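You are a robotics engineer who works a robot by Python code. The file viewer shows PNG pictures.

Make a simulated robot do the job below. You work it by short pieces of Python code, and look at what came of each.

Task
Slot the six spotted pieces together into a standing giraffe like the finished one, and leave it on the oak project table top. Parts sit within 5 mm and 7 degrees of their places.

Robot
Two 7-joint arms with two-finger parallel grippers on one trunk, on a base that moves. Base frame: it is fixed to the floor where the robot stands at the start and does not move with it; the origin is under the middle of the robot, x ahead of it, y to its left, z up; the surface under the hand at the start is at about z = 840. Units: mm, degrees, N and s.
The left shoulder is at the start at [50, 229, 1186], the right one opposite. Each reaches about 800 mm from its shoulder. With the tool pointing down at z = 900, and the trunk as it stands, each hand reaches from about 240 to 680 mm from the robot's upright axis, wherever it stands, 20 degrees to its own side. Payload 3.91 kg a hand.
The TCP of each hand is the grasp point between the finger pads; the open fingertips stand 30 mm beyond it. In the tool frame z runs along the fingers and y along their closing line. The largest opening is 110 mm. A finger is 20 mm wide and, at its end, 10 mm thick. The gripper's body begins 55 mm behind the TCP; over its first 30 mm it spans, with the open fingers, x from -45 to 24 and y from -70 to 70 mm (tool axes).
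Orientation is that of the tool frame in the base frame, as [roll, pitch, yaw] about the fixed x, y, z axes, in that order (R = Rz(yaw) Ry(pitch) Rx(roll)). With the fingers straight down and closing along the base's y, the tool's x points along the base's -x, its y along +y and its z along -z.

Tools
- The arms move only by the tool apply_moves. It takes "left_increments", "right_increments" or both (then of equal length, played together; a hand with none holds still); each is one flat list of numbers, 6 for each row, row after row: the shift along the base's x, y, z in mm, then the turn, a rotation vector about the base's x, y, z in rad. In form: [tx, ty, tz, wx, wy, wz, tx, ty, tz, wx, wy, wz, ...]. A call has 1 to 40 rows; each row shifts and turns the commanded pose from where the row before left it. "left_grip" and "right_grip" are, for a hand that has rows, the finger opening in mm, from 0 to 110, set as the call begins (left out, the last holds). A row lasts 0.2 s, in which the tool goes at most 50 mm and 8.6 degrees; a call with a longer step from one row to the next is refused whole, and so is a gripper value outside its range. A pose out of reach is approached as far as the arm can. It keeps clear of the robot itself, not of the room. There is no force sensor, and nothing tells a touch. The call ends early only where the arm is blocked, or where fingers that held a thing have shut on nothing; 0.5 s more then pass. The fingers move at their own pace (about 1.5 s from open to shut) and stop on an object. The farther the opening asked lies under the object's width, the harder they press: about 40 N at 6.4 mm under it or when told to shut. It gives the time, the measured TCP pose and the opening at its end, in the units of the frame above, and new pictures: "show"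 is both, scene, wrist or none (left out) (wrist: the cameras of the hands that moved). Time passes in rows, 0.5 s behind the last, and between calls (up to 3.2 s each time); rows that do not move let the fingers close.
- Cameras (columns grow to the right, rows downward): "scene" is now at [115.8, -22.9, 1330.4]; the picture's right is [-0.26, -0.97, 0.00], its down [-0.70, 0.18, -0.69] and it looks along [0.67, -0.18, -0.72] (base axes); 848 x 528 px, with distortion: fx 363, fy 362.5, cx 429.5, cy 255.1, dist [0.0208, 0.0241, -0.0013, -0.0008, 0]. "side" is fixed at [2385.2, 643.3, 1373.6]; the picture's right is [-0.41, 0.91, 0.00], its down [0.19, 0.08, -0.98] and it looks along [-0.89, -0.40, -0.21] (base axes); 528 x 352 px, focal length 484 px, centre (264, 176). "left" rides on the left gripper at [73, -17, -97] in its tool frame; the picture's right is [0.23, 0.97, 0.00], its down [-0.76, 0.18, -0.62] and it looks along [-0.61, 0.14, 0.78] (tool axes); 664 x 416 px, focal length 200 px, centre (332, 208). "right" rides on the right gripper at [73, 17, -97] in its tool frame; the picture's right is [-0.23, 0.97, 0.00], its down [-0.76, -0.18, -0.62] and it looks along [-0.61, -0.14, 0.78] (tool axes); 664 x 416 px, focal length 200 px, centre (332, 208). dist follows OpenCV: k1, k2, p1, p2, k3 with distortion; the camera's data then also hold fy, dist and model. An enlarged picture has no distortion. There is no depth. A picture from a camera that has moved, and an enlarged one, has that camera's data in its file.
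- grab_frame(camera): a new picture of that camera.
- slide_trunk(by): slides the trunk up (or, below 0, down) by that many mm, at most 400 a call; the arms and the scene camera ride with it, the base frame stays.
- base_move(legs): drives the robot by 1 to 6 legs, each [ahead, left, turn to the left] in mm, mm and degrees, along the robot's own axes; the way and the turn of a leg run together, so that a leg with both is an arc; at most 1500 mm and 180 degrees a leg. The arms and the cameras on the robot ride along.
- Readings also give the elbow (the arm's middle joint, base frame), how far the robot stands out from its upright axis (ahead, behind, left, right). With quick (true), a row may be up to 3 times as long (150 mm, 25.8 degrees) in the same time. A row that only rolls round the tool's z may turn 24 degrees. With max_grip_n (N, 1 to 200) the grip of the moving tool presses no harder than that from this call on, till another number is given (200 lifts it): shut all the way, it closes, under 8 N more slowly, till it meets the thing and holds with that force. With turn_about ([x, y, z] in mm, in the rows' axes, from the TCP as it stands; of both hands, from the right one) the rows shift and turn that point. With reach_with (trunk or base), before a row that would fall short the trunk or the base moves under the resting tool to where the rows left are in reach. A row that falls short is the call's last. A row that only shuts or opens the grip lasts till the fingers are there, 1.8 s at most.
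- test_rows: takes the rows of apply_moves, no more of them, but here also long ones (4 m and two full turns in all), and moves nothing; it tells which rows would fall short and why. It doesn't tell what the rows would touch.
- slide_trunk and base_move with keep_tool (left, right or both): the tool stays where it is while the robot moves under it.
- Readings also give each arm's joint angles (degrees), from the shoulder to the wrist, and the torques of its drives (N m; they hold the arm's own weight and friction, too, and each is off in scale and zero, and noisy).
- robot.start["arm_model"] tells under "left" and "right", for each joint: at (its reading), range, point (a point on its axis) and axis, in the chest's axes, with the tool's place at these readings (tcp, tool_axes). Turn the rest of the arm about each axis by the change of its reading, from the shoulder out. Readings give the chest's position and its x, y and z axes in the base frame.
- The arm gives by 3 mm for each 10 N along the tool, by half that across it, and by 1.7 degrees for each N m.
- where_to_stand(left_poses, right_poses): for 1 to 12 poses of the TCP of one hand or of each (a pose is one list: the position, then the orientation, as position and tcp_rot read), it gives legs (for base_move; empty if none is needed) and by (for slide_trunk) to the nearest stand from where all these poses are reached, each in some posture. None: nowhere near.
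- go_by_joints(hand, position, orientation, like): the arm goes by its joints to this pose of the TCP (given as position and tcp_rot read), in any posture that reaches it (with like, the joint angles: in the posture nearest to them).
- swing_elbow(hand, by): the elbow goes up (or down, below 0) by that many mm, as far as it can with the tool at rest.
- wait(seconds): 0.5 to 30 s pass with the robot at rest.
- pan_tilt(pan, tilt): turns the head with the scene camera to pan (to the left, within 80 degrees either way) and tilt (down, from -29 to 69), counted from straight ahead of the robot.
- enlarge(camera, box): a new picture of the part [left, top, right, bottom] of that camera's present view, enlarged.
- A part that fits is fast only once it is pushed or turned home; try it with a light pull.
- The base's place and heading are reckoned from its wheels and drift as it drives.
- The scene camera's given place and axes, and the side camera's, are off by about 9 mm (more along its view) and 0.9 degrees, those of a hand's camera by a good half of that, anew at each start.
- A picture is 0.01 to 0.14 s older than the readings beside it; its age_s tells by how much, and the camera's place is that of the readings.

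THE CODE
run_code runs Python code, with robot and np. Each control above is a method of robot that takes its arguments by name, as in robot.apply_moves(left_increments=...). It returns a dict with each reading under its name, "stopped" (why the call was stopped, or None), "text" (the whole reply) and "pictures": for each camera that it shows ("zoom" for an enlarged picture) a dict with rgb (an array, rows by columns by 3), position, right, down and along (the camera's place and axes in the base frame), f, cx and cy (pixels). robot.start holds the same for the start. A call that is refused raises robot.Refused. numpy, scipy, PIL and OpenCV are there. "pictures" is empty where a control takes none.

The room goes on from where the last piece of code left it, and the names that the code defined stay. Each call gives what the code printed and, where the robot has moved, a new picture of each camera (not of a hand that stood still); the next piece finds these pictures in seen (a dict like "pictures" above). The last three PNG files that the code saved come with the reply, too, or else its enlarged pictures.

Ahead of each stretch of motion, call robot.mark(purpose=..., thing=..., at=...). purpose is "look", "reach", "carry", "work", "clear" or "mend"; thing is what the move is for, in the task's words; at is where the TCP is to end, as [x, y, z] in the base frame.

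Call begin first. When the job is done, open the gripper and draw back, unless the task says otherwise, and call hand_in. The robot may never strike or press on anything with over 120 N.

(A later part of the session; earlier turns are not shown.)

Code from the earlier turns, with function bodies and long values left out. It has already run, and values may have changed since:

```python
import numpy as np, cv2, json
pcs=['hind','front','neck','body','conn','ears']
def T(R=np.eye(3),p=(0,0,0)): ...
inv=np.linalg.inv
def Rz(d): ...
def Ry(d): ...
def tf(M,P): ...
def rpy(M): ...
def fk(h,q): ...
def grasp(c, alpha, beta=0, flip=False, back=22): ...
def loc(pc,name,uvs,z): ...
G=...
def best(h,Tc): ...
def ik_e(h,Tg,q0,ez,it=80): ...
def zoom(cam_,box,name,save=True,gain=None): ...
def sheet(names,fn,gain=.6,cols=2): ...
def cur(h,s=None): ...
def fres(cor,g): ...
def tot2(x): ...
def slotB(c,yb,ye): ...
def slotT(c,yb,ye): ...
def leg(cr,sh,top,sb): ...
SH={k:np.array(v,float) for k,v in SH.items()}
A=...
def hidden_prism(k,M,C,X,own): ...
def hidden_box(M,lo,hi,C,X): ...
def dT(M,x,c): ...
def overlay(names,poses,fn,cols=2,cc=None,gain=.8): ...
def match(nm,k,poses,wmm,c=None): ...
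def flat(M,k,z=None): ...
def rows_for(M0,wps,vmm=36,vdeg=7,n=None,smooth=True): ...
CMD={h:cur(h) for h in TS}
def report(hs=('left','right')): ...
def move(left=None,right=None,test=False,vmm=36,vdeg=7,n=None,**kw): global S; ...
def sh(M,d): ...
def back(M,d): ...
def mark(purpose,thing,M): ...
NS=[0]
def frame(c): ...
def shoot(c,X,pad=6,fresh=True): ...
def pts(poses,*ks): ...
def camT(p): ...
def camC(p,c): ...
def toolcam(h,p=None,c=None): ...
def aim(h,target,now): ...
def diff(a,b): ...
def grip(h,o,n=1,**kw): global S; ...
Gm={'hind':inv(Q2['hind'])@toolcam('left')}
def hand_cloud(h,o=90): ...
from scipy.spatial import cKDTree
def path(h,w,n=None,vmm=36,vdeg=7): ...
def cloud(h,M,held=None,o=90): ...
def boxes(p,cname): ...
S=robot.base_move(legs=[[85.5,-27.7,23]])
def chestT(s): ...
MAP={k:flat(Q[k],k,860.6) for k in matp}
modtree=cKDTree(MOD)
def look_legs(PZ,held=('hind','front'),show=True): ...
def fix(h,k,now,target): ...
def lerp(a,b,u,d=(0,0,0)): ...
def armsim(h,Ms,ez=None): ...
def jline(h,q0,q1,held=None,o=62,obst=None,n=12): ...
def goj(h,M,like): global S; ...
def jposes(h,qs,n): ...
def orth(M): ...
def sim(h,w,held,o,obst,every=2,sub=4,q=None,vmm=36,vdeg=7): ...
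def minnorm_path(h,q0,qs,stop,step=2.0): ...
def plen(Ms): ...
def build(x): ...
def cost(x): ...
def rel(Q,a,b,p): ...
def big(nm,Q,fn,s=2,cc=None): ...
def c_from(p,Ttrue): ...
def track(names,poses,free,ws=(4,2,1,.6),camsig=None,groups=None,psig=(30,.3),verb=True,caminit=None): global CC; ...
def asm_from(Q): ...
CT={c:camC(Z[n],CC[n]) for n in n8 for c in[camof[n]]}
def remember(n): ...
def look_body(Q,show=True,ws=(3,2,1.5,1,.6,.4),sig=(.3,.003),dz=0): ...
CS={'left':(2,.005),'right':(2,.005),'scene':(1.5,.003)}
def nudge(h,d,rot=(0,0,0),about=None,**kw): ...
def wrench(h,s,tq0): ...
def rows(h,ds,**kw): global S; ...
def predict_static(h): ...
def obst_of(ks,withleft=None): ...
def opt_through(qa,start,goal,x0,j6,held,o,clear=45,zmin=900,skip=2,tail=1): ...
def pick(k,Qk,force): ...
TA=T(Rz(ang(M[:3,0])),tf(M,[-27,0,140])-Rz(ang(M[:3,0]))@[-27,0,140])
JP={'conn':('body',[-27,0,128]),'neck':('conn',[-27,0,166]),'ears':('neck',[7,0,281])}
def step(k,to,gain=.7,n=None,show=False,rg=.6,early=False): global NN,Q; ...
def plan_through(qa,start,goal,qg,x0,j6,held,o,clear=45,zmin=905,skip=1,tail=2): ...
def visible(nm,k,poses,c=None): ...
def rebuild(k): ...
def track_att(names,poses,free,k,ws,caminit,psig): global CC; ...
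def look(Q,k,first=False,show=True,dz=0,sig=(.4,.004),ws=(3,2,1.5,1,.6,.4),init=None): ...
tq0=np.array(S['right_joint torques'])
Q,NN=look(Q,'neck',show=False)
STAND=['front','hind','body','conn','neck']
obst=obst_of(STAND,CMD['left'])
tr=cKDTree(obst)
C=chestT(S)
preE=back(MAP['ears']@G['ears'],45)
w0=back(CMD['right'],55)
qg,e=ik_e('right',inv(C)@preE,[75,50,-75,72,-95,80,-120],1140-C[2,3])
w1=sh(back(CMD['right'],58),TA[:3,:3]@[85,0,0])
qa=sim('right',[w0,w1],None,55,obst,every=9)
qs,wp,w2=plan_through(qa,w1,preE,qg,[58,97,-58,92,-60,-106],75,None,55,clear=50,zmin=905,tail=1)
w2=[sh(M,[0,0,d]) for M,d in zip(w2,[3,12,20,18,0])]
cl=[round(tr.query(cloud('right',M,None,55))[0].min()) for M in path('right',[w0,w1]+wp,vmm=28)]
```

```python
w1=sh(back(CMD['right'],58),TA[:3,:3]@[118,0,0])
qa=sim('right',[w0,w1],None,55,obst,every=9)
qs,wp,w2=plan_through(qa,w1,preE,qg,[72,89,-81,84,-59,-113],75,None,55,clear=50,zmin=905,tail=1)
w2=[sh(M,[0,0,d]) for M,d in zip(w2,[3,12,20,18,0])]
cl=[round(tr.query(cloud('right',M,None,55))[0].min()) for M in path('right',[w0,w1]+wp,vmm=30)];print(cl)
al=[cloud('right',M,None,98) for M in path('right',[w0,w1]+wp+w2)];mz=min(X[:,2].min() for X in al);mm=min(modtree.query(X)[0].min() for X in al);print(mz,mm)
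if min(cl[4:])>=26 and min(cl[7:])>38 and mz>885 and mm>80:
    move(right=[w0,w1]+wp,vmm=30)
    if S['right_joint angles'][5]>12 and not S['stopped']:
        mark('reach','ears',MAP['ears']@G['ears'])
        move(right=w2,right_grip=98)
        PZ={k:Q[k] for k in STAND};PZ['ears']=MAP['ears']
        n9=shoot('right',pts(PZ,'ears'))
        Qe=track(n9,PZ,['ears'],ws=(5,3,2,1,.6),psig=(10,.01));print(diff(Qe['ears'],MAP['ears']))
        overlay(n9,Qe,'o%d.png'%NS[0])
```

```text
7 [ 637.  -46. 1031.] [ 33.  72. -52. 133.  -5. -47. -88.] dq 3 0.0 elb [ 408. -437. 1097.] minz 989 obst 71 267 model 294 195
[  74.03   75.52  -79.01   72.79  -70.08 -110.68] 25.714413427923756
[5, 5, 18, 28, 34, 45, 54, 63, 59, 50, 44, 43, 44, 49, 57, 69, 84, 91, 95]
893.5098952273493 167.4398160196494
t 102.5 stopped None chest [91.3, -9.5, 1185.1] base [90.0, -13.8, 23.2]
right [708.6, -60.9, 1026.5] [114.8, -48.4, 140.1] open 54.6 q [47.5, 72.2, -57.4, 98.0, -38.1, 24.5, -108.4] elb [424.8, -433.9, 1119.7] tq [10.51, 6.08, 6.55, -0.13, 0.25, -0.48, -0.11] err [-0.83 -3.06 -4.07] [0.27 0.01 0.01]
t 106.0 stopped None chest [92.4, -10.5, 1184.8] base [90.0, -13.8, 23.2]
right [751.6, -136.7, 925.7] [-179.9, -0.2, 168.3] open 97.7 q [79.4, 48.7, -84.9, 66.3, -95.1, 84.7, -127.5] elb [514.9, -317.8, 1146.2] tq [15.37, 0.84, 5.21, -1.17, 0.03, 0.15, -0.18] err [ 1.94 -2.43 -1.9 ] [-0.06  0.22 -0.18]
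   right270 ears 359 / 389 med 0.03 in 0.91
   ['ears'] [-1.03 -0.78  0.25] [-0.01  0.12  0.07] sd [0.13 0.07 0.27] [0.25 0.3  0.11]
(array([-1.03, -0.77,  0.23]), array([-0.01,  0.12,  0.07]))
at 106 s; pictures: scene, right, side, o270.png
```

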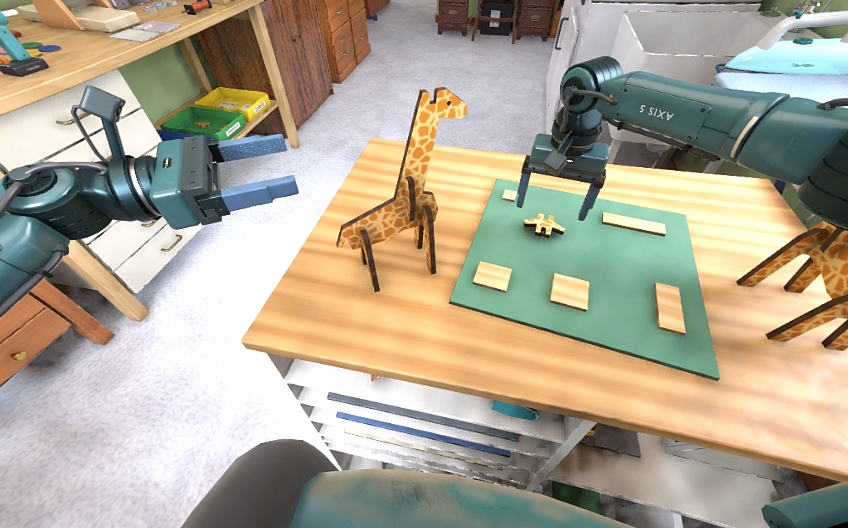

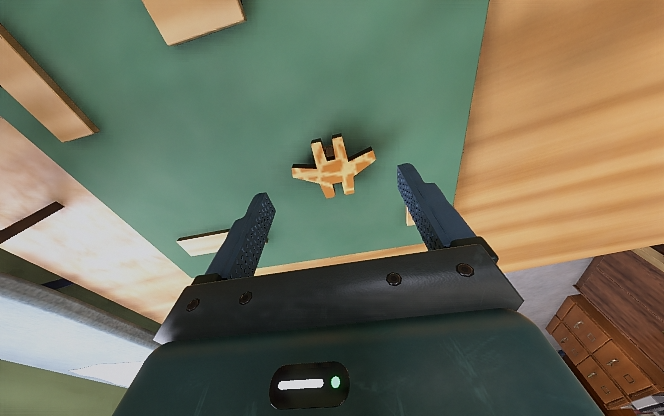

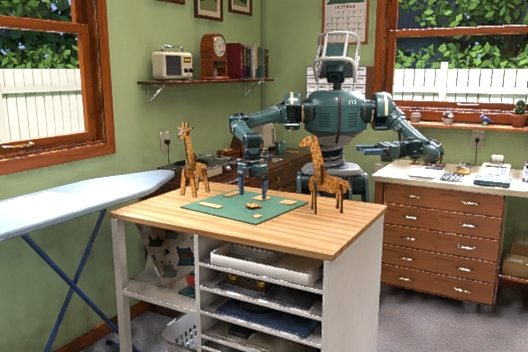

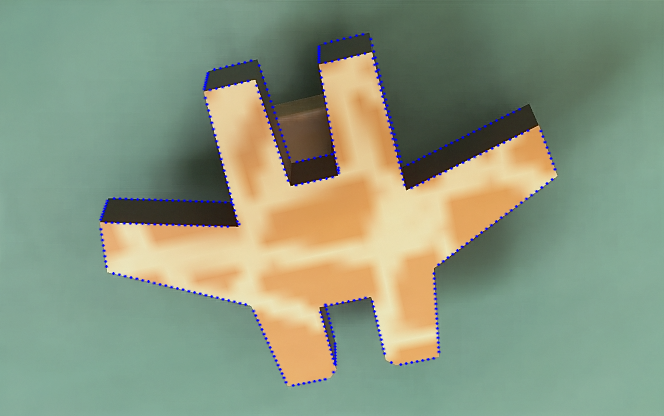

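```python
PZ={k:Q[k] for k in STAND};PZ['ears']=MAP['ears']
n=shoot('scene',pts(PZ,'front','hind','body','conn'))+shoot('scene',pts(PZ,'neck','conn'))+shoot('scene',pts(PZ,'ears'))+shoot('left',pts(PZ,'front','conn'))+shoot('left',pts(PZ,'neck'))+shoot('left',tf(TA,[[-20,-20,250],[60,20,310]]))
Q=track(n,PZ,[['front','hind'],'body','conn','neck'],ws=(3,2,1,.6,.4),camsig=CS,groups=list(PZ),verb=False,caminit={c:CT[c] for c in('left','scene')},psig=[(.5,.003),(.5,.008),(.5,.01),(2,.012)]);remember(n)
for k in STAND:
    M=inv(TA)@Q[k]@inv(A[k]);print(k,tf(M,A[k][:3,3])-A[k][:3,3],rpy(M))
TN=Q['neck']@inv(A['neck'])
pick('ears',Qe,25)
fin=TN@A['ears']@Gm['ears'];pre=sh(fin,[0,0,45])
up=sh(CMD['right'],[0,0,45]);v1=sh(pre,TA[:3,:3]@[110,8,-35]);v1[:3,:3]=lerp(up,pre,.78)[:3,:3];v2=sh(pre,TA[:3,:3]@[60,0,15]);v2[:3,:3]=lerp(up,pre,.95)[:3,:3]
wr=[up,v1,v2,sh(pre,TA[:3,:3]@[10,0,12]),pre]
sim('right',wr,'ears',76,obst,every=1,vmm=30);move(right=wr,test=True)
```

```text
front [-0.04 -0.57 -0.14] [-0.16 -0.13  0.11]
hind [-0.04 -0.77 -0.37] [-0.16 -0.13  0.11]
body [-0.33 -0.27 -0.01] [-0.19 -0.21  0.12]
conn [-0.44 -0.38 -0.11] [0.04 0.92 0.04]
neck [ 0.3  -0.44  0.53] [-0.14  1.71 -0.37]
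(array([-2.56,  2.4 ,  0.75]), array([ 0.07, -0.11,  0.31]))
t 107.3 stopped None chest [92.4, -10.4, 1184.8] base [90.0, -13.8, 23.2]
right [746.4, -132.5, 881.3] [-179.9, -0.1, 168.8] open 97.7 q [75.0, 47.2, -85.7, 64.7, -96.2, 79.7, -127.8] elb [513.0, -311.0, 1125.4] tq [15.06, 1.66, 5.06, -0.93, -0.04, 0.01, -0.11] err [-0.7  -0.63 -2.45] [-0.15  0.23  0.01]
t 108.7 stopped None chest [92.4, -10.4, 1184.8] base [90.0, -13.8, 23.2]
right [746.3, -132.7, 881.2] [-179.9, -0.1, 168.8] open 75.0 q [75.0, 47.2, -85.7, 64.7, -96.2, 79.7, -127.8] elb [513.0, -311.0, 1125.4] tq [15.06, 1.22, 5.14, -1.13, -0.02, 0.12, -0.15] err [-0.8  -0.83 -2.55] [-0.15  0.23  0.01]
   right277 ears 332 / 414 med 0.03 in 0.78
   ['ears'] [ 1.72 -0.3   0.34] [ 0.24  0.08 -0.26] sd [0.2  0.09 0.26] [0.21 0.28 0.12]
grasp (array([ 0.02,  1.79, -0.36]), array([-0.12,  0.22,  0.25]))
1 [ 747. -132.  895.] [  76.   48.  -85.   67.  -96.   81. -127.] dq 2 0.0 elb [ 513. -315. 1133.] minz 865 obst 119 174 model 261 207
2 [ 747. -131.  913.] [  78.   49.  -85.   68.  -96.   83. -126.] dq 2 0.0 elb [ 513. -317. 1141.] minz 883 obst 117 173 model 265 205
3 [ 747. -127.  936.] [  80.   48.  -84.   66.  -93.   87. -127.] dq 3 0.0 elb [ 515. -315. 1148.] minz 904 obst 109 178 model 266 204
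4 [ 746. -120.  956.] [  81.   46.  -82.   61.  -88.   91. -128.] dq 5 0.001 elb [ 519. -306. 1153.] minz 922 obst 100 193 model 263 207
5 [ 745. -112.  975.] [  82.   44.  -80.   55.  -83.   95. -128.] dq 6 0.001 elb [ 524. -295. 1156.] minz 939 obst 93 207 model 262 211
6 [ 744. -104.  994.] [  83.   42.  -78.   49.  -78.  100. -128.] dq 6 0.0 elb [ 528. -282. 1160.] minz 956 obst 88 220 model 262 217
7 [ 743.  -96. 1013.] [  84.   39.  -76.   43.  -74.  104. -127.] dq 7 0.0 elb [ 531. -268. 1165.] minz 974 obst 91 229 model 262 224
8 [ 742.  -89. 1031.] [  85.   36.  -74.   36.  -71.  108. -127.] dq 7 0.0 elb [ 535. -253. 1170.] minz 992 obst 102 235 model 263 233
9 [ 741.  -81. 1050.] [  88.   33.  -76.   28.  -64.  111. -126.] dq 8 0.006 elb [ 537. -236. 1179.] minz 1010 obst 99 238 model 264 244
10 [ 740.  -73. 1069.] [  93.   29. -101.   17.  -39.  111. -129.] dq 25 0.045 elb [ 539. -212. 1197.] minz 1028 obst 83 237 model 265 261
11 [ 739.  -65. 1088.] [  96.   26. -123.   13.  -13.  111. -127.] dq 26 0.163 elb [ 539. -201. 1202.] minz 1046 obst 72 237 model 267 266
12 [ 738.  -57. 1107.] [  97.   27. -129.   15.   -0.  111. -123.] dq 13 0.199 elb [ 539. -206. 1206.] minz 1065 obst 66 242 model 268 262
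13 [ 738.  -49. 1126.] [  96.   27. -126.   14.    4.  111. -116.] dq 6 0.243 elb [ 539. -206. 1204.] minz 1084 obst 66 243 model 271 261
14 [ 734.  -39. 1145.] [  96.   28. -120.   15.    6.  111. -110.] dq 7 0.199 elb [ 539. -210. 1205.] minz 1105 obst 67 245 model 266 259
15 [ 726.  -26. 1164.] [  96.   31. -112.   22.    4.  111. -103.] dq 8 0.017 elb [ 537. -226. 1209.] minz 1126 obst 55 248 model 261 253
16 [ 714.  -11. 1182.] [  99.   37. -110.   37.    8.  102.  -98.] dq 15 0.001 elb [ 532. -260. 1217.] minz 1141 obst 44 249 model 257 236
17 [ 700.    8. 1194.] [  99.   41. -109.   48.   11.   93.  -96.] dq 11 0.001 elb [ 527. -279. 1219.] minz 1149 obst 39 234 model 261 229
18 [ 687.   29. 1195.] [  99.   42. -108.   55.   13.   87.  -96.] dq 7 0.0 elb [ 526. -286. 1218.] minz 1148 obst 27 209 model 272 229
19 [ 678.   45. 1189.] [  99.   43. -108.   59.   14.   83.  -97.] dq 4 0.0 elb [ 526. -287. 1215.] minz 1140 obst 20 189 model 283 230
20 [ 674.   52. 1183.] [  98.   42. -108.   60.   14.   81.  -98.] dq 1 0.0 elb [ 526. -286. 1213.] minz 1134 obst 15 179 model 288 230
19 rows right hand would fall short: row 10, 11, 12, 13 (row 10: joint 6 at its end (1 is at the shoulder); short by 7.0 mm and 2.0 degrees; another posture of the arm reaches the last pose; with reach_with the robot looks for a place from which the rows are in reach)
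at 109 s; pictures: scene, right, side, o277.png
```

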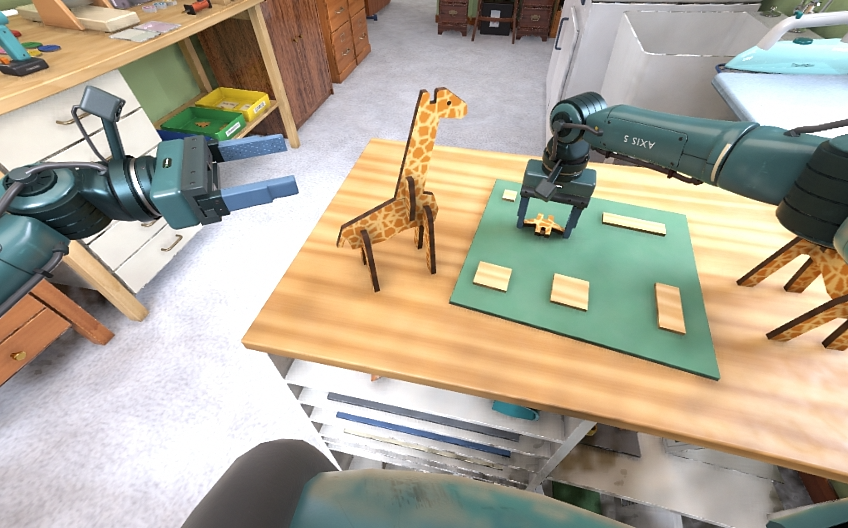

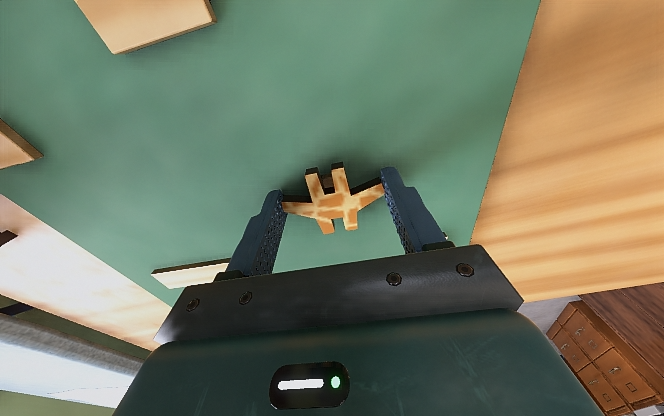

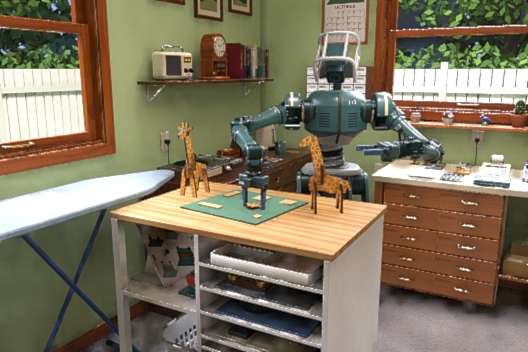

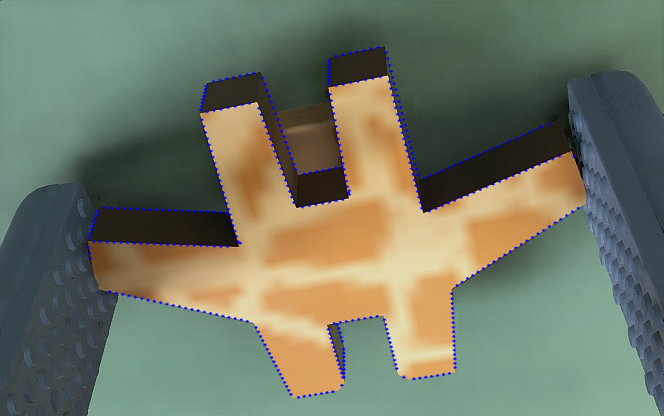

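```python
def centroid(P):
    x,y=P.T;cr=x*np.roll(y,-1)-np.roll(x,-1)*y;a=cr.sum()/2;return abs(a),np.array([((x+np.roll(x,-1))*cr).sum(),((y+np.roll(y,-1))*cr).sum()])/(6*a)
for k in pcs:print(k,centroid(SH[k]))
def via(p,u,yaw):
    M=lerp(up,pre,u);return T(Rz(yaw)@M[:3,:3],p)
wr=[up,via([715,-95,1060],.55,-8),via([700,-45,1165],.88,-10),via(pre[:3,3]+TA[:3,:3]@[45,-3,18],1,-4),sh(pre,TA[:3,:3]@[8,0,12]),pre]
sim('right',wr,'ears',76,obst,every=2,vmm=30);move(right=wr,test=True,vmm=30)
```

```text
hind (np.float64(4763.6), array([-0.  , 55.41]))
front (np.float64(5403.200000000001), array([ 0.  , 63.75]))
neck (np.float64(6219.0), array([24.52, 60.03]))
body (np.float64(8536.400000000001), array([-55.68,   4.28]))
conn (np.float64(2697.2), array([-0., 19.]))
ears (np.float64(1872.2), array([-0.  , 12.73]))
2 [ 747. -131.  914.] [  78.   49.  -85.   68.  -96.   83. -126.] dq 2 0.0 elb [ 513. -318. 1141.] minz 883 obst 117 173 model 264 204
4 [ 742. -125.  952.] [  80.   48.  -81.   64.  -87.   90. -126.] dq 5 0.0 elb [ 515. -316. 1151.] minz 917 obst 105 196 model 257 201
6 [ 734. -117.  982.] [  81.   47.  -77.   57.  -78.   96. -123.] dq 5 0.0 elb [ 518. -310. 1154.] minz 944 obst 98 225 model 246 199
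8 [ 726. -108. 1013.] [  81.   46.  -74.   52.  -68.  101. -119.] dq 5 0.0 elb [ 519. -307. 1155.] minz 974 obst 107 251 model 235 195
10 [ 719. -100. 1044.] [  80.   47.  -70.   49.  -59.  104. -111.] dq 5 0.0 elb [ 519. -308. 1154.] minz 1003 obst 108 271 model 222 188
12 [ 712.  -85. 1080.] [  79.   48.  -65.   49.  -49.  103. -102.] dq 5 0.0 elb [ 516. -313. 1151.] minz 1038 obst 78 282 model 206 181
14 [ 706.  -65. 1123.] [ 77.  49. -61.  53. -38.  99. -91.] dq 5 0.001 elb [ 513. -321. 1146.] minz 1082 obst 63 283 model 196 177
16 [ 700.  -41. 1164.] [ 74.  51. -57.  60. -29.  89. -82.] dq 6 0.001 elb [ 507. -331. 1137.] minz 1124 obst 55 273 model 195 177
18 [ 693.    6. 1193.] [ 74.  45. -55.  60. -23.  84. -77.] dq 3 0.0 elb [ 517. -304. 1130.] minz 1147 obst 39 231 model 239 203
20 [ 678.   45. 1190.] [ 74.  40. -56.  59. -23.  84. -77.] dq 2 0.0 elb [ 524. -277. 1126.] minz 1141 obst 21 189 model 283 227
21 [ 674.   52. 1183.] [ 73.  40. -56.  60. -23.  83. -78.] dq 1 0.0 elb [ 524. -276. 1122.] minz 1134 obst 15 179 model 288 229
21 rows every row is in reach
at 109 s; pictures: scene, side
```

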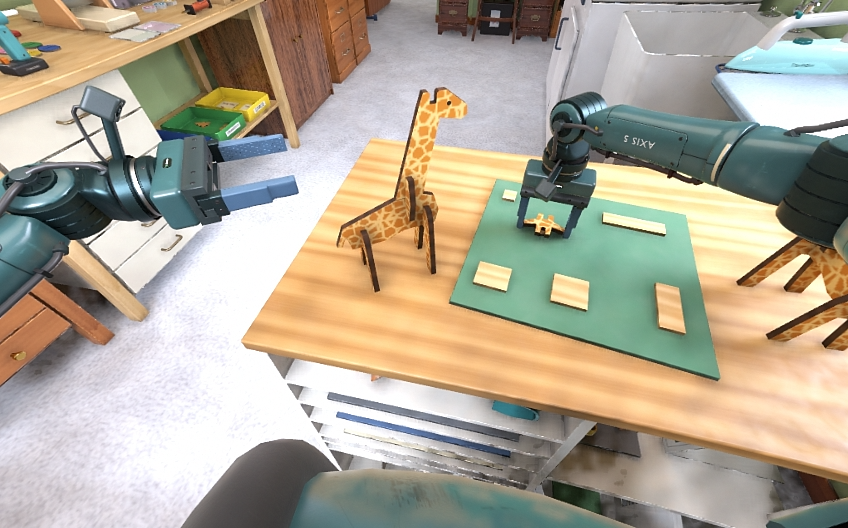

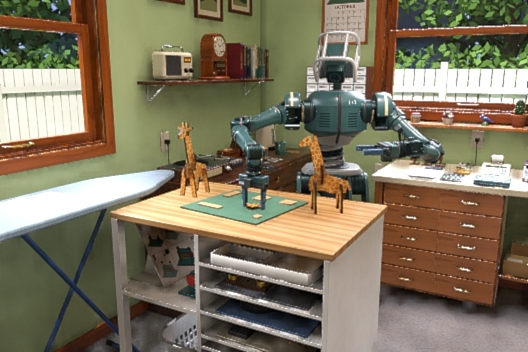

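```python
mark('carry','ears',fin)
move(right=wr,vmm=30)
PZ={k:Q[k] for k in STAND};t_=toolcam('right');PZ['ears']=t_@inv(Gm['ears'])
n=shoot('scene',pts(PZ,'ears','neck'))+shoot('scene',pts(PZ,'front','hind','body'))+shoot('left',pts(PZ,'ears','neck'))+shoot('left',pts(PZ,'front','conn'))
P=track(n,PZ,['ears'],ws=(5,4,3,2,1),camsig=CS,groups=list(PZ),verb=False,caminit={c:CT[c] for c in('left','scene')},psig=(3,.006))
Q,NN=look(Q,'ears',init=P['ears']@Gm['ears'])
```

```text
t 113.4 stopped None chest [92.4, -10.4, 1184.3] base [90.0, -13.8, 23.2]
right [674.8, 48.3, 1180.6] [4.4, -88.0, -64.3] open 75.0 q [72.3, 39.7, -55.4, 59.5, -23.2, 83.6, -78.3] elb [521.1, -277.6, 1120.9] tq [16.33, 1.4, 4.87, 0.34, 0.71, -0.23, -0.15] err [ 0.7  -3.41 -2.55] [ 0.37  0.18 -0.04]
front in assembly frame [-0.26 -0.72 -0.16] [-0.18 -0.05  0.1 ]
neck in assembly frame [ 0.35 -0.45  0.53] [-0.17  1.79 -0.32]
ears in assembly frame [ 7.35 -0.21 42.1 ] [-0.38  1.64 -0.26]
ears vs neck (array([ 2.09, -0.01, 42.77]), array([-0.2 , -0.15,  0.06])) slip (array([0.01, 0.02, 0.01]), array([-0.04, -0.02,  0.02]))
at 113 s; pictures: scene, right, side, o288.png
```

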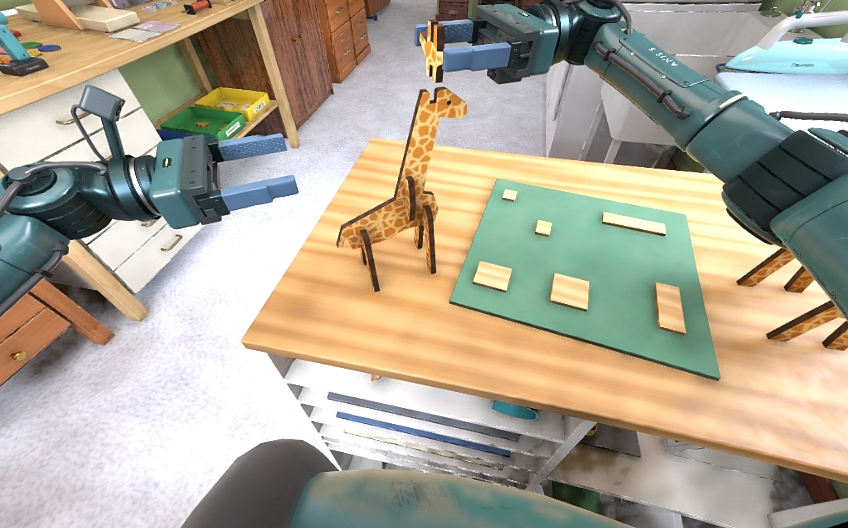

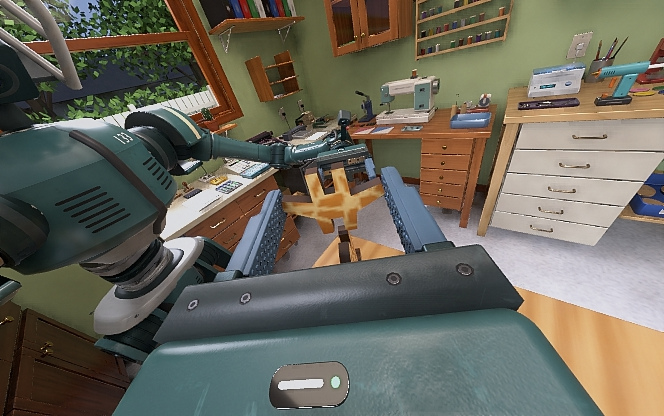

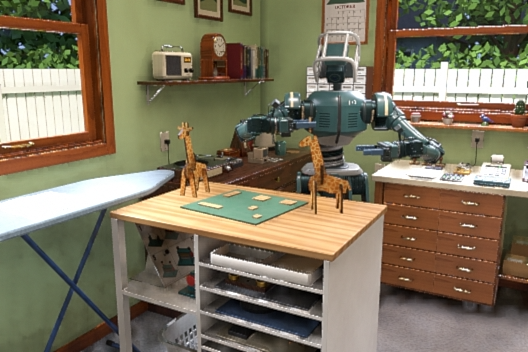

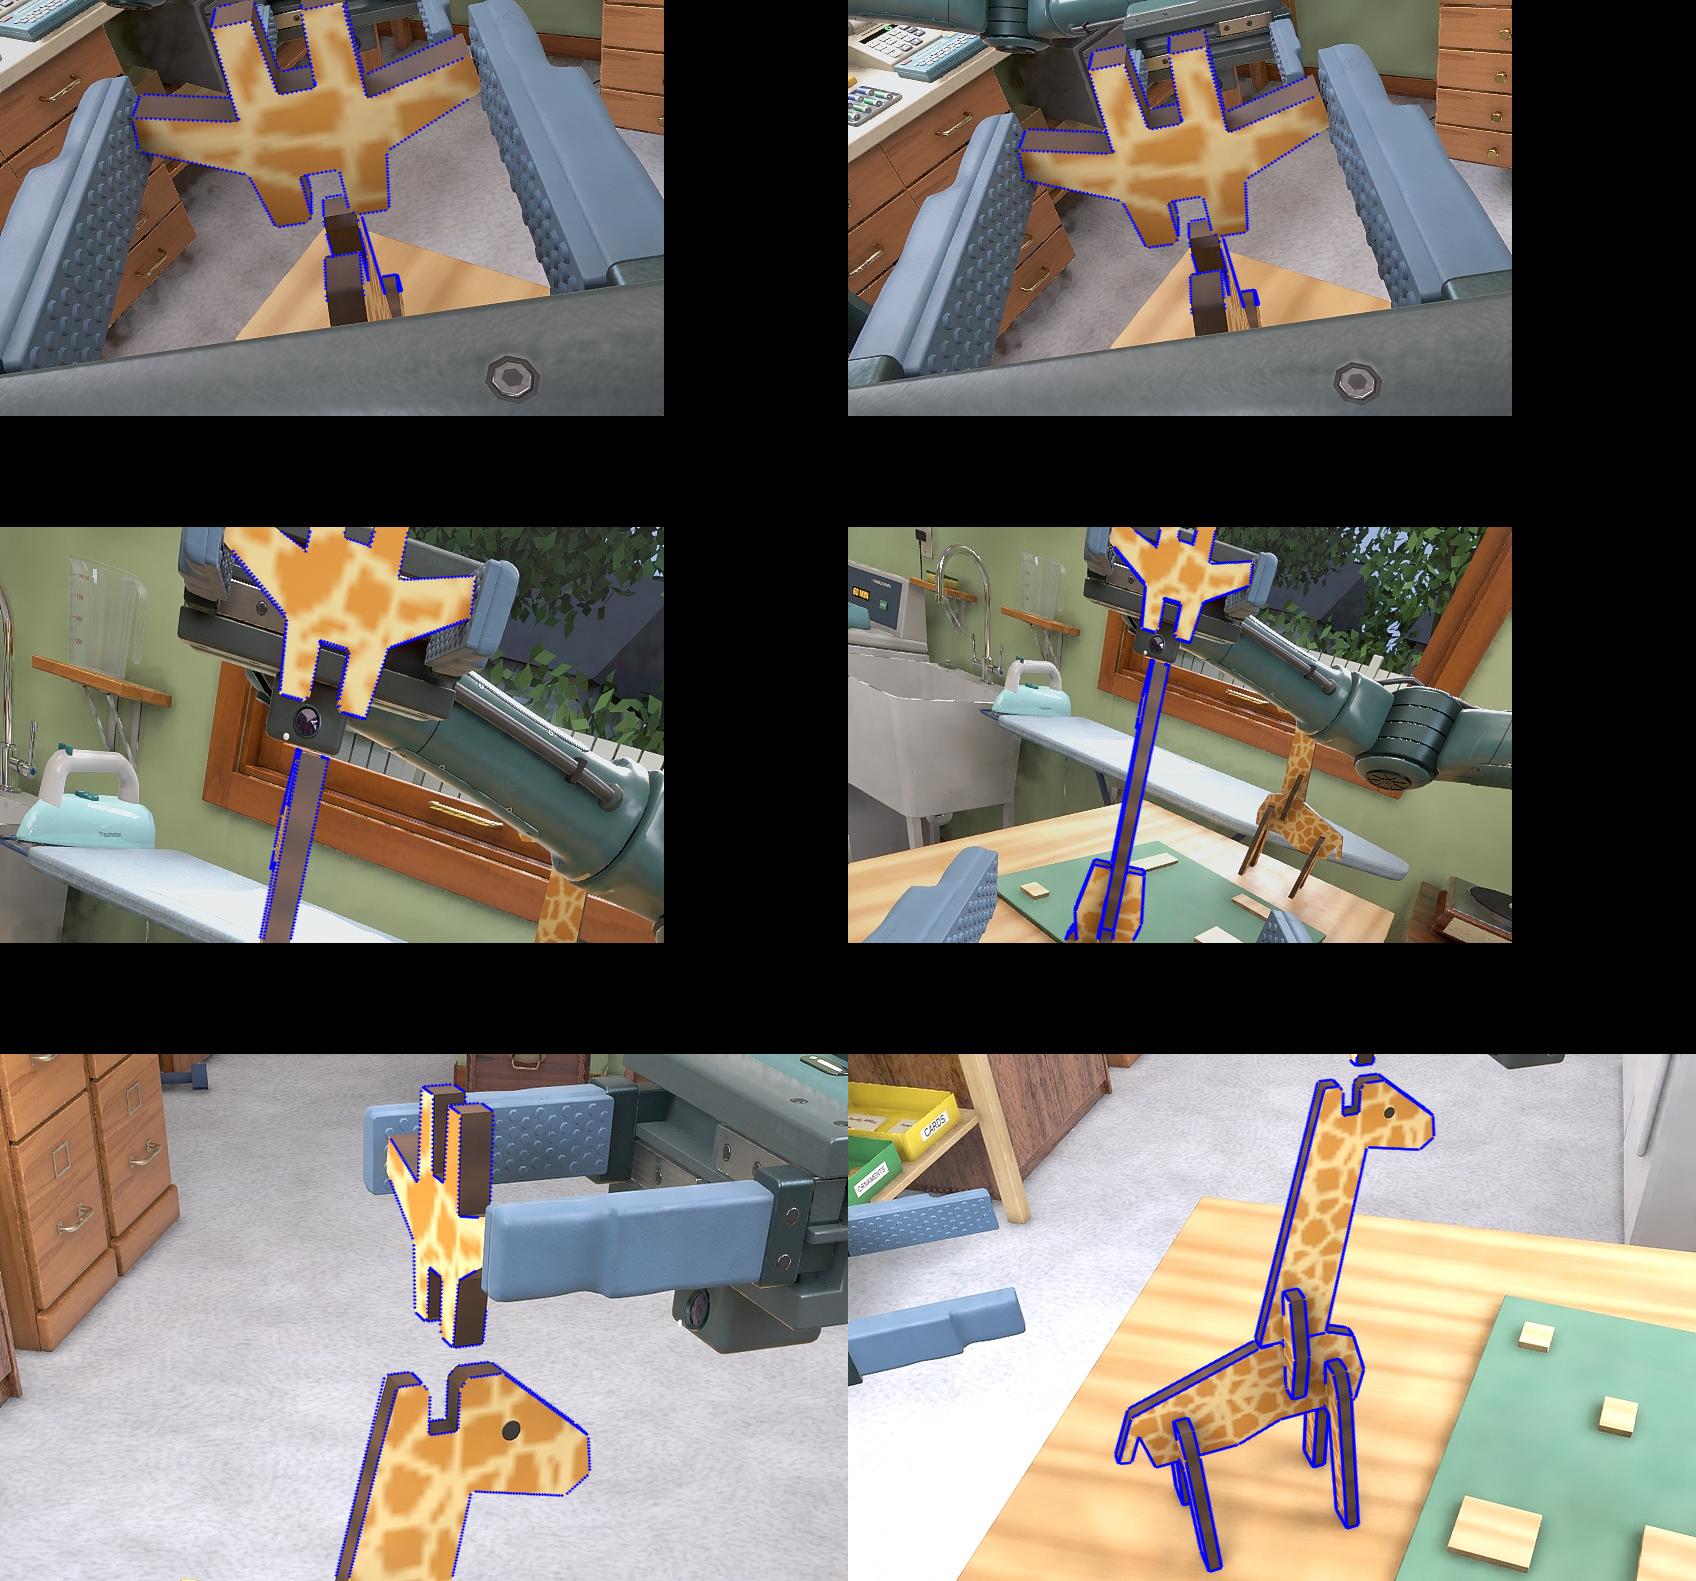

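```python
def stepE(to,gain=.7,n=None,early=False,bias=-.2):
    global Q,NN
    e,r=rel(Q,'ears','neck',JP['ears'][1]);Rn=(Q['neck']@inv(A['neck']))[:3,:3]
    lat=-gain*(e[:2]-[bias,0]);a=sh(CMD['right'],Rn@np.r_[lat,0])
    w=([sh(a,Rn@[0,0,-2])] if early else [])+[sh(a,Rn@[0,0,to-e[2]])]
    move(right=w,n=n or max(4,int((e[2]-to)/3)+1))
    Q,NN=look(Q,'ears',show=False,dz=max(0,-to),sig=(.8,.008));return rel(Q,'ears','neck',JP['ears'][1])[0]
mark('work','ears',fin)
e=stepE(32.5,gain=.85)
if abs(e[0])<1.5 and abs(e[1])<1.2:
    e=stepE(18,gain=.7,early=True)
overlay([NN[2],NN[4]],Q,'o%d.png'%NS[0],cc=CC)
```

```text
t 114.5 stopped None chest [92.4, -10.5, 1185.0] base [90.0, -13.8, 23.2]
right [673.1, 52.3, 1170.3] [5.8, -88.1, -65.5] open 75.0 q [72.2, 40.2, -57.9, 60.2, -21.5, 82.6, -80.2] elb [519.5, -279.7, 1117.5] tq [15.79, 0.34, 4.97, -0.08, 0.65, -0.25, -0.16] err [ 0.15 -1.37 -2.64] [0.3  0.09 0.16]
front in assembly frame [-0.4  -0.93 -0.21] [-0.23  0.01  0.1 ]
neck in assembly frame [ 0.39 -0.53  0.52] [-0.23  1.86 -0.35]
ears in assembly frame [ 3.84 -0.83 32.95] [-0.4   1.69 -0.29]
ears vs neck (array([-1.35, -0.68, 33.57]), array([-0.17, -0.17,  0.06])) slip (array([0.  , 0.03, 0.01]), array([-0.04, -0.03,  0.01]))
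t 115.9 stopped None chest [92.4, -10.4, 1185.0] base [90.0, -13.8, 23.2]
right [674.2, 51.1, 1155.8] [4.8, -88.1, -64.8] open 75.0 q [70.7, 39.8, -57.9, 59.2, -21.8, 83.2, -81.9] elb [519.2, -278.7, 1110.5] tq [15.33, 1.32, 5.1, 0.3, 0.73, -0.17, -0.19] err [ 0.74 -2.51 -1.55] [ 0.29  0.12 -0.14]
front in assembly frame [-0.28 -1.04 -0.21] [-0.23 -0.01  0.1 ]
neck in assembly frame [ 0.39 -0.61  0.44] [-0.22  1.84 -0.31]
ears in assembly frame [ 4.5   0.49 17.27] [-0.38  1.65 -0.27]
ears vs neck (array([-0.14,  0.81, 17.98]), array([-0.17, -0.19,  0.04])) slip (array([0.02, 0.02, 0.01]), array([-0.03, -0.  , -0.  ]))
at 116 s; pictures: scene, right, side, o302.png
```

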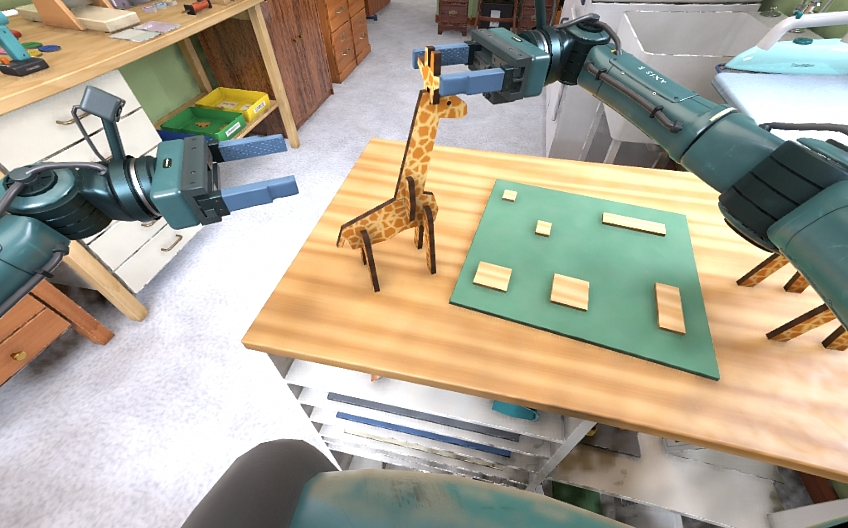

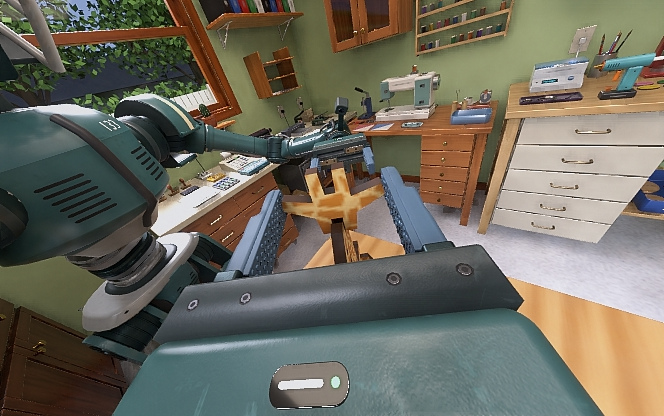

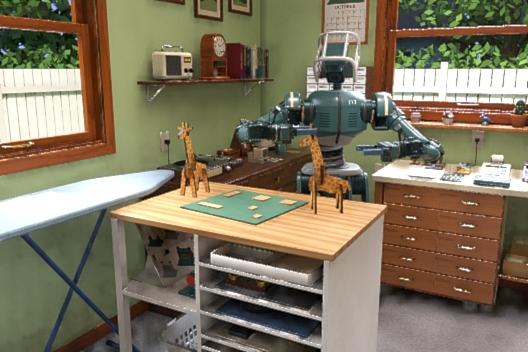

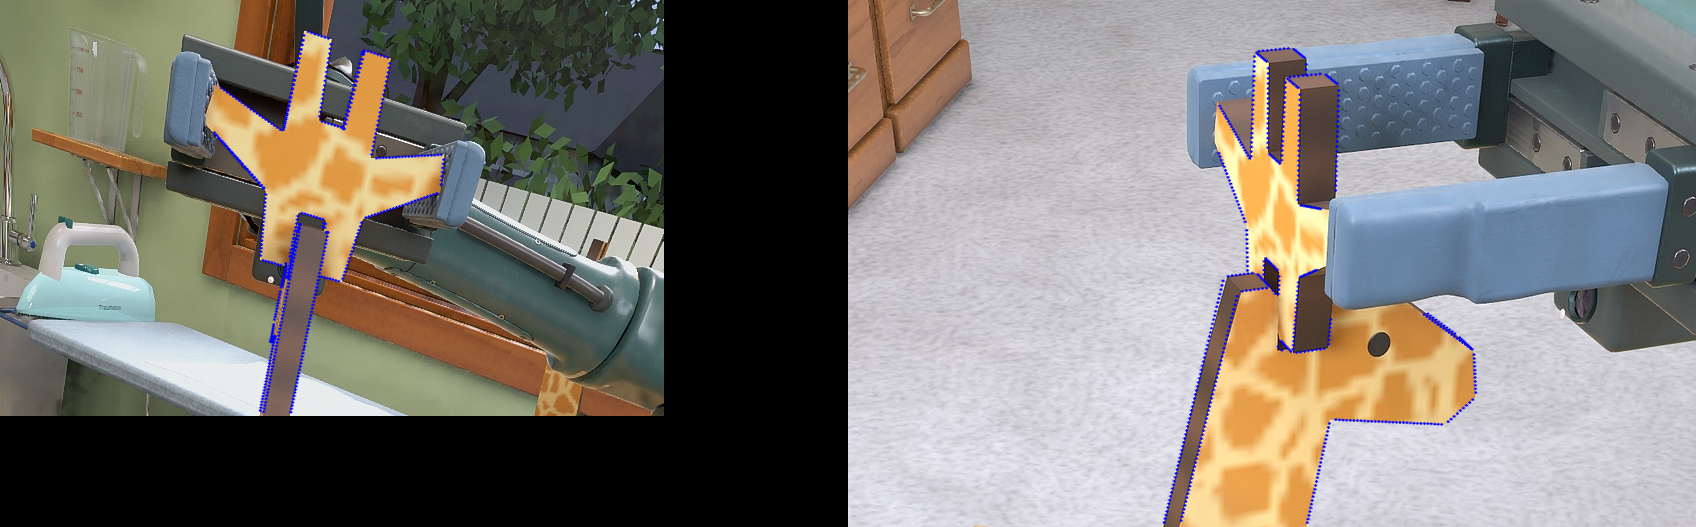

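```python
tq0=np.array(S['right_joint torques'])
e=stepE(7.5,gain=.5,early=True,n=6)
if e[2]<10:
    e=stepE(-1.8,gain=0,n=5);print('force',wrench('right',S,tq0))
overlay([NN[2],NN[4]],Q,'o%d.png'%NS[0],cc=CC)
def table(Q):
    for k in ['front','hind','conn','neck','ears']:
        c=tf(A[k],np.r_[centroid(SH[k])[1],0]);d,r=rel(Q,k,'body',c);print(k,'vs body: centre off',d,round(float(np.linalg.norm(d)),2),'turn',r)
    print('neck base vs body',rel(Q,'neck','body',[-4,0,146])[0],'neck slot end',rel(Q,'neck','body',[-27,0,166])[0])
table(Q)
```

```text
t 117.4 stopped None chest [92.4, -10.4, 1185.0] base [90.0, -13.8, 23.2]
right [673.3, 52.4, 1144.4] [4.6, -88.1, -64.3] open 75.0 q [69.6, 39.6, -57.9, 59.3, -22.0, 83.0, -83.0] elb [517.1, -279.5, 1107.6] tq [15.46, 0.85, 5.05, 0.22, 0.73, -0.17, -0.16] err [ 0.41 -1.31 -2.48] [0.28 0.13 0.16]
front in assembly frame [-0.06 -1.23 -0.3 ] [-0.26 -0.03  0.07]
neck in assembly frame [ 0.44 -0.67  0.21] [-0.31  1.45 -0.26]
ears in assembly frame [ 3.13 -0.09  6.46] [-0.34  1.63 -0.24]
ears vs neck (array([-0.39,  0.09,  7.15]), array([-0.03,  0.18,  0.02])) slip (array([0.01, 0.02, 0.02]), array([-0.03, -0.01, -0.01]))
t 118.9 stopped None chest [92.1, -10.5, 1185.0] base [90.0, -13.8, 23.2]
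right [671.9, 50.6, 1137.1] [7.4, -87.8, -67.1] open 75.0 q [68.6, 39.8, -57.7, 59.3, -22.0, 83.1, -83.9] elb [515.9, -277.6, 1104.4] tq [14.71, 1.86, 3.26, 0.19, 0.07, 0.01, -0.11] err [-0.83 -3.28 -0.84] [0.6  0.16 0.16]
front in assembly frame [-0.11 -1.04 -0.06] [-0.18 -0.2   0.03]
neck in assembly frame [ 0.12 -0.8   0.27] [ 0.14  1.92 -0.27]
ears in assembly frame [ 3.74 -1.27 -0.96] [-0.29  1.78 -0.31]
ears vs neck (array([-0.2 , -0.02, -0.03]), array([-0.42, -0.14, -0.04])) slip (array([0.01, 0.03, 0.01]), array([-0.03, -0.01, -0.01]))
force (array([-0.2, -0.4, -2.3]), array([-0.08, -0.28,  0.03]))
front vs body: centre off [-0.01  0.01 -0.12] 0.12 turn [ 0.04  0.08 -0.01]
hind vs body: centre off [-0.02  0.04  0.02] 0.05 turn [ 0.04  0.08 -0.01]
conn vs body: centre off [ 0.35 -0.21 -0.  ] 0.41 turn [ 0.24  1.13 -0.08]
neck vs body: centre off [ 3.22 -0.82 -0.66] 3.39 turn [ 0.35  2.2  -0.31]
ears vs body: centre off [ 5.58 -1.22 -1.09] 5.81 turn [-0.07  2.06 -0.34]
neck base vs body [ 0.16 -0.31 -0.54] neck slot end [ 0.94 -0.31  0.33]
at 119 s; pictures: scene, right, left, side, o316.png
```

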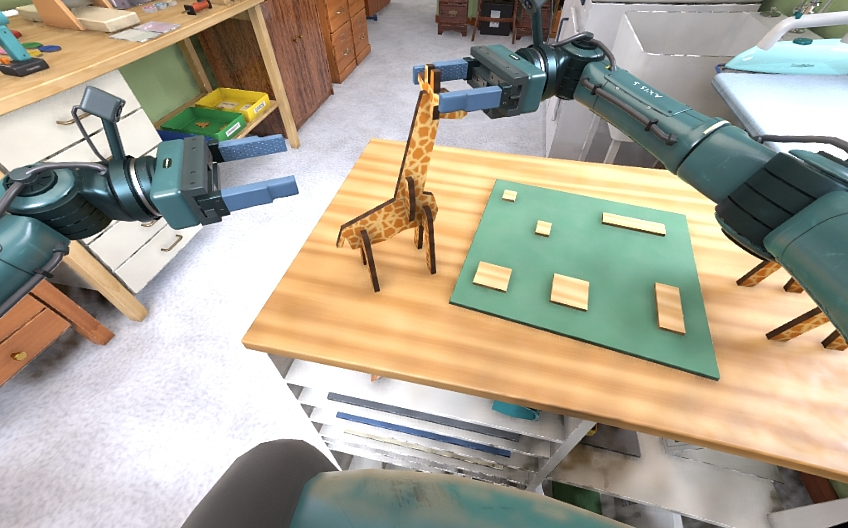

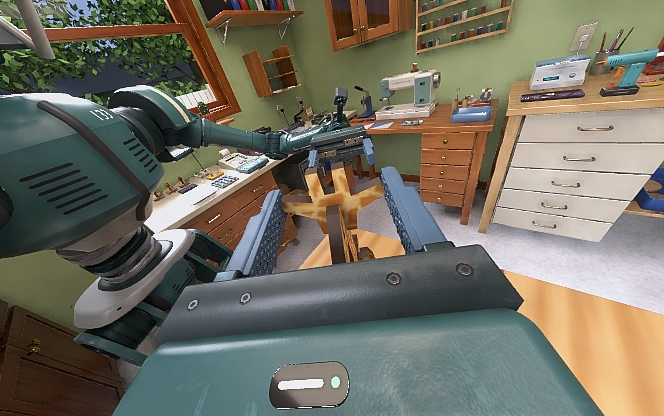

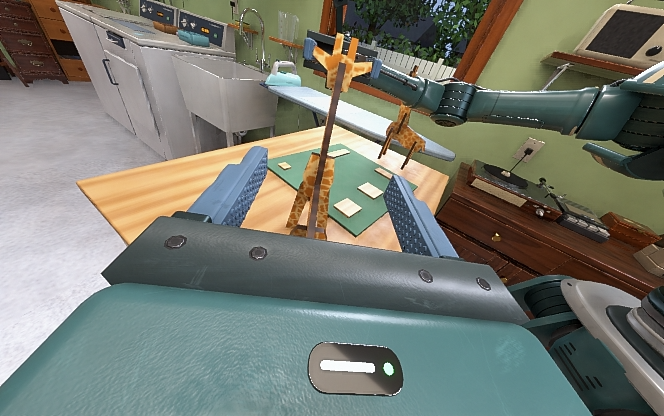

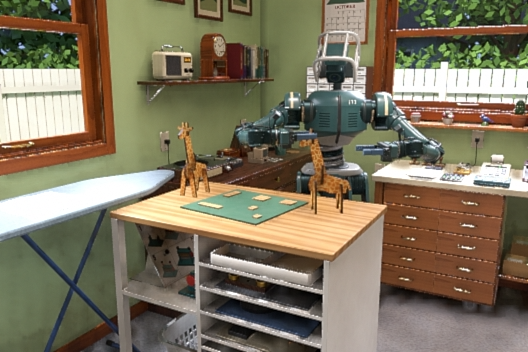

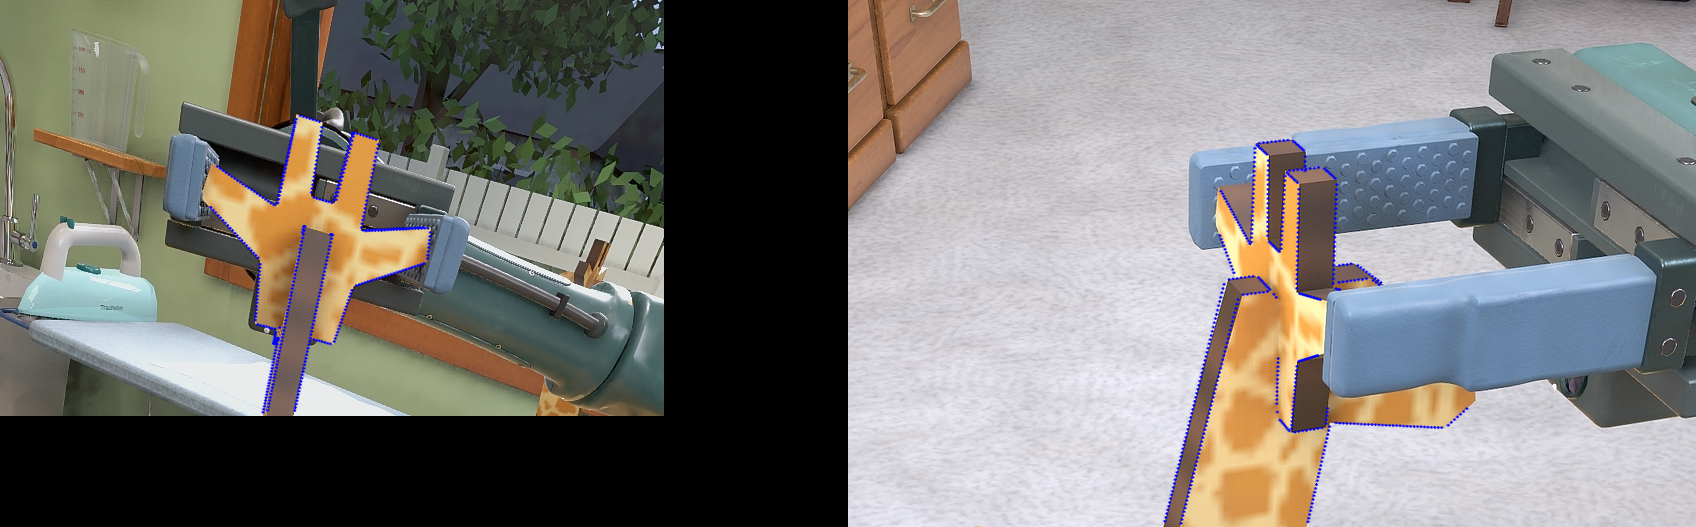

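```python
def survey(Q,held=True,init=None,show=True):
    PZ={k:Q[k] for k in pcs}
    if init:PZ.update(init)
    jb=tf(TA,[[-60,-25,105],[15,25,200],[-60,25,200],[15,-25,105]]);hb=tf(TA,[[-20,-40,250],[60,40,325],[-20,40,325],[60,-40,250]])
    n=shoot('scene',jb)+shoot('scene',hb)+shoot('left',jb)+shoot('left',hb)+shoot('scene',pts(PZ,'front','hind','body'))+shoot('scene',pts(PZ,'neck'))+shoot('left',pts(PZ,'front','conn'))+shoot('left',pts(PZ,'neck'))+shoot('scene',pts(PZ,'hind'))+shoot('scene',pts(PZ,'front'))
    P=track(n,PZ,pcs,ws=(3,2,1.5,1,.6,.4),camsig=CS,groups=pcs,verb=False,caminit={c:CT[c] for c in('left','scene')},psig=[(.5,.006),(.5,.006),(2,.02),(.5,.004),(1,.02),(2,.02)]);remember(n)
    for k in ['front','hind','body','conn','neck','ears']:
        M=inv(TA)@P[k]@inv(A[k]);print(k,'in assembly frame',tf(M,A[k][:3,3])-A[k][:3,3],rpy(M))
    table(P);print('ears vs neck',rel(P,'ears','neck',[7,0,281]))
    if show:overlay(n[:4],P,'o%d.png'%NS[0],cc=CC)
    return P,n
Q,NN=survey(Q,show=False)
mark('work','neck and head',sh(CMD['right'],TA[:3,:3]@[-3,0,3]))
nudge('right',[-3.0,.5,3.0],rot=[0,-3.7,0],about=[11,0,287],n=7)
D=lambda d,r,c:TA@T(Ry(r),np.array(c)-Ry(r)@np.array(c)+np.array(d))
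Q,NN=survey(Q,init={'neck':D([.3,-.6,0],0,[-27,0,166])@A['neck'],'ears':D([.7,-.7,.5],-1.9,[7,0,287])@A['ears']})
```

```text
front in assembly frame [ 0.11 -1.06 -0.06] [-0.27 -0.35 -0.03]
hind in assembly frame [ 0.01 -1.39 -0.33] [-0.26 -0.35  0.17]
body in assembly frame [-0.56 -0.48 -0.1 ] [-0.15 -0.15  0.14]
conn in assembly frame [-0.75 -0.64 -0.13] [0.15 0.97 0.11]
neck in assembly frame [ 0.06 -0.74  0.28] [ 0.09  1.86 -0.3 ]
ears in assembly frame [ 3.56 -1.13 -0.88] [-0.33  1.77 -0.28]
front vs body: centre off [ 0.17 -0.17  0.04] 0.24 turn [-0.12 -0.2  -0.17]
hind vs body: centre off [ 0.11 -0.28  0.04] 0.3 turn [-0.11 -0.2   0.02]
conn vs body: centre off [ 0.25 -0.25  0.03] 0.35 turn [ 0.3   1.12 -0.03]
neck vs body: centre off [ 2.87 -0.81 -0.45] 3.02 turn [ 0.23  2.01 -0.44]
ears vs body: centre off [ 5.   -1.09 -0.82] 5.18 turn [-0.19  1.92 -0.42]
neck base vs body [ 0.07 -0.45 -0.35] neck slot end [ 0.79 -0.36  0.45]
ears vs neck (array([-0.22, -0.01,  0.  ]), array([-0.42, -0.09,  0.02]))
t 120.7 stopped None chest [92.4, -10.4, 1184.9] base [90.0, -13.8, 23.2]
right [670.6, 55.1, 1140.5] [171.4, -88.1, 128.7] open 75.0 q [70.8, 40.1, -59.1, 60.2, -24.8, 82.5, -82.1] elb [517.4, -278.4, 1112.3] tq [15.54, 0.9, 5.24, -0.03, 0.77, -0.19, -0.19] err [-0.69 -2.24 -1.66] [ 0.28 -0.01 -0.04]
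front in assembly frame [-1.34 -1.01  0.14] [-0.21  0.79  0.08]
hind in assembly frame [-1.13 -1.5  -0.39] [-0.2   0.88  0.29]
body in assembly frame [ 0.05 -0.35  0.02] [-0.33 -0.26  0.23]
conn in assembly frame [-0.03 -0.5  -0.03] [-0.34  0.03 -0.09]
neck in assembly frame [-0.03 -0.26 -0.14] [-0.36 -0.56 -0.26]
ears in assembly frame [-1.18  0.28  0.36] [-0.39 -2.4  -0.26]
front vs body: centre off [-0.7  -0.19  0.11] 0.73 turn [ 0.12  1.05 -0.15]
hind vs body: centre off [-0.56 -0.25  0.05] 0.62 turn [0.13 1.14 0.06]
conn vs body: centre off [ 0.13 -0.18  0.07] 0.23 turn [-0.01  0.3  -0.32]
neck vs body: centre off [-0.11 -0.33  0.08] 0.36 turn [-0.03 -0.3  -0.49]
ears vs body: centre off [-0.88 -0.4   0.3 ] 1.01 turn [-0.06 -2.13 -0.51]
neck base vs body [ 0.31 -0.36  0.08] neck slot end [ 0.21 -0.16 -0.04]
ears vs neck (array([-0.02, -0.03,  0.18]), array([-0.03, -1.83, -0.02]))
at 121 s; pictures: scene, right, left, side, o336.png
```

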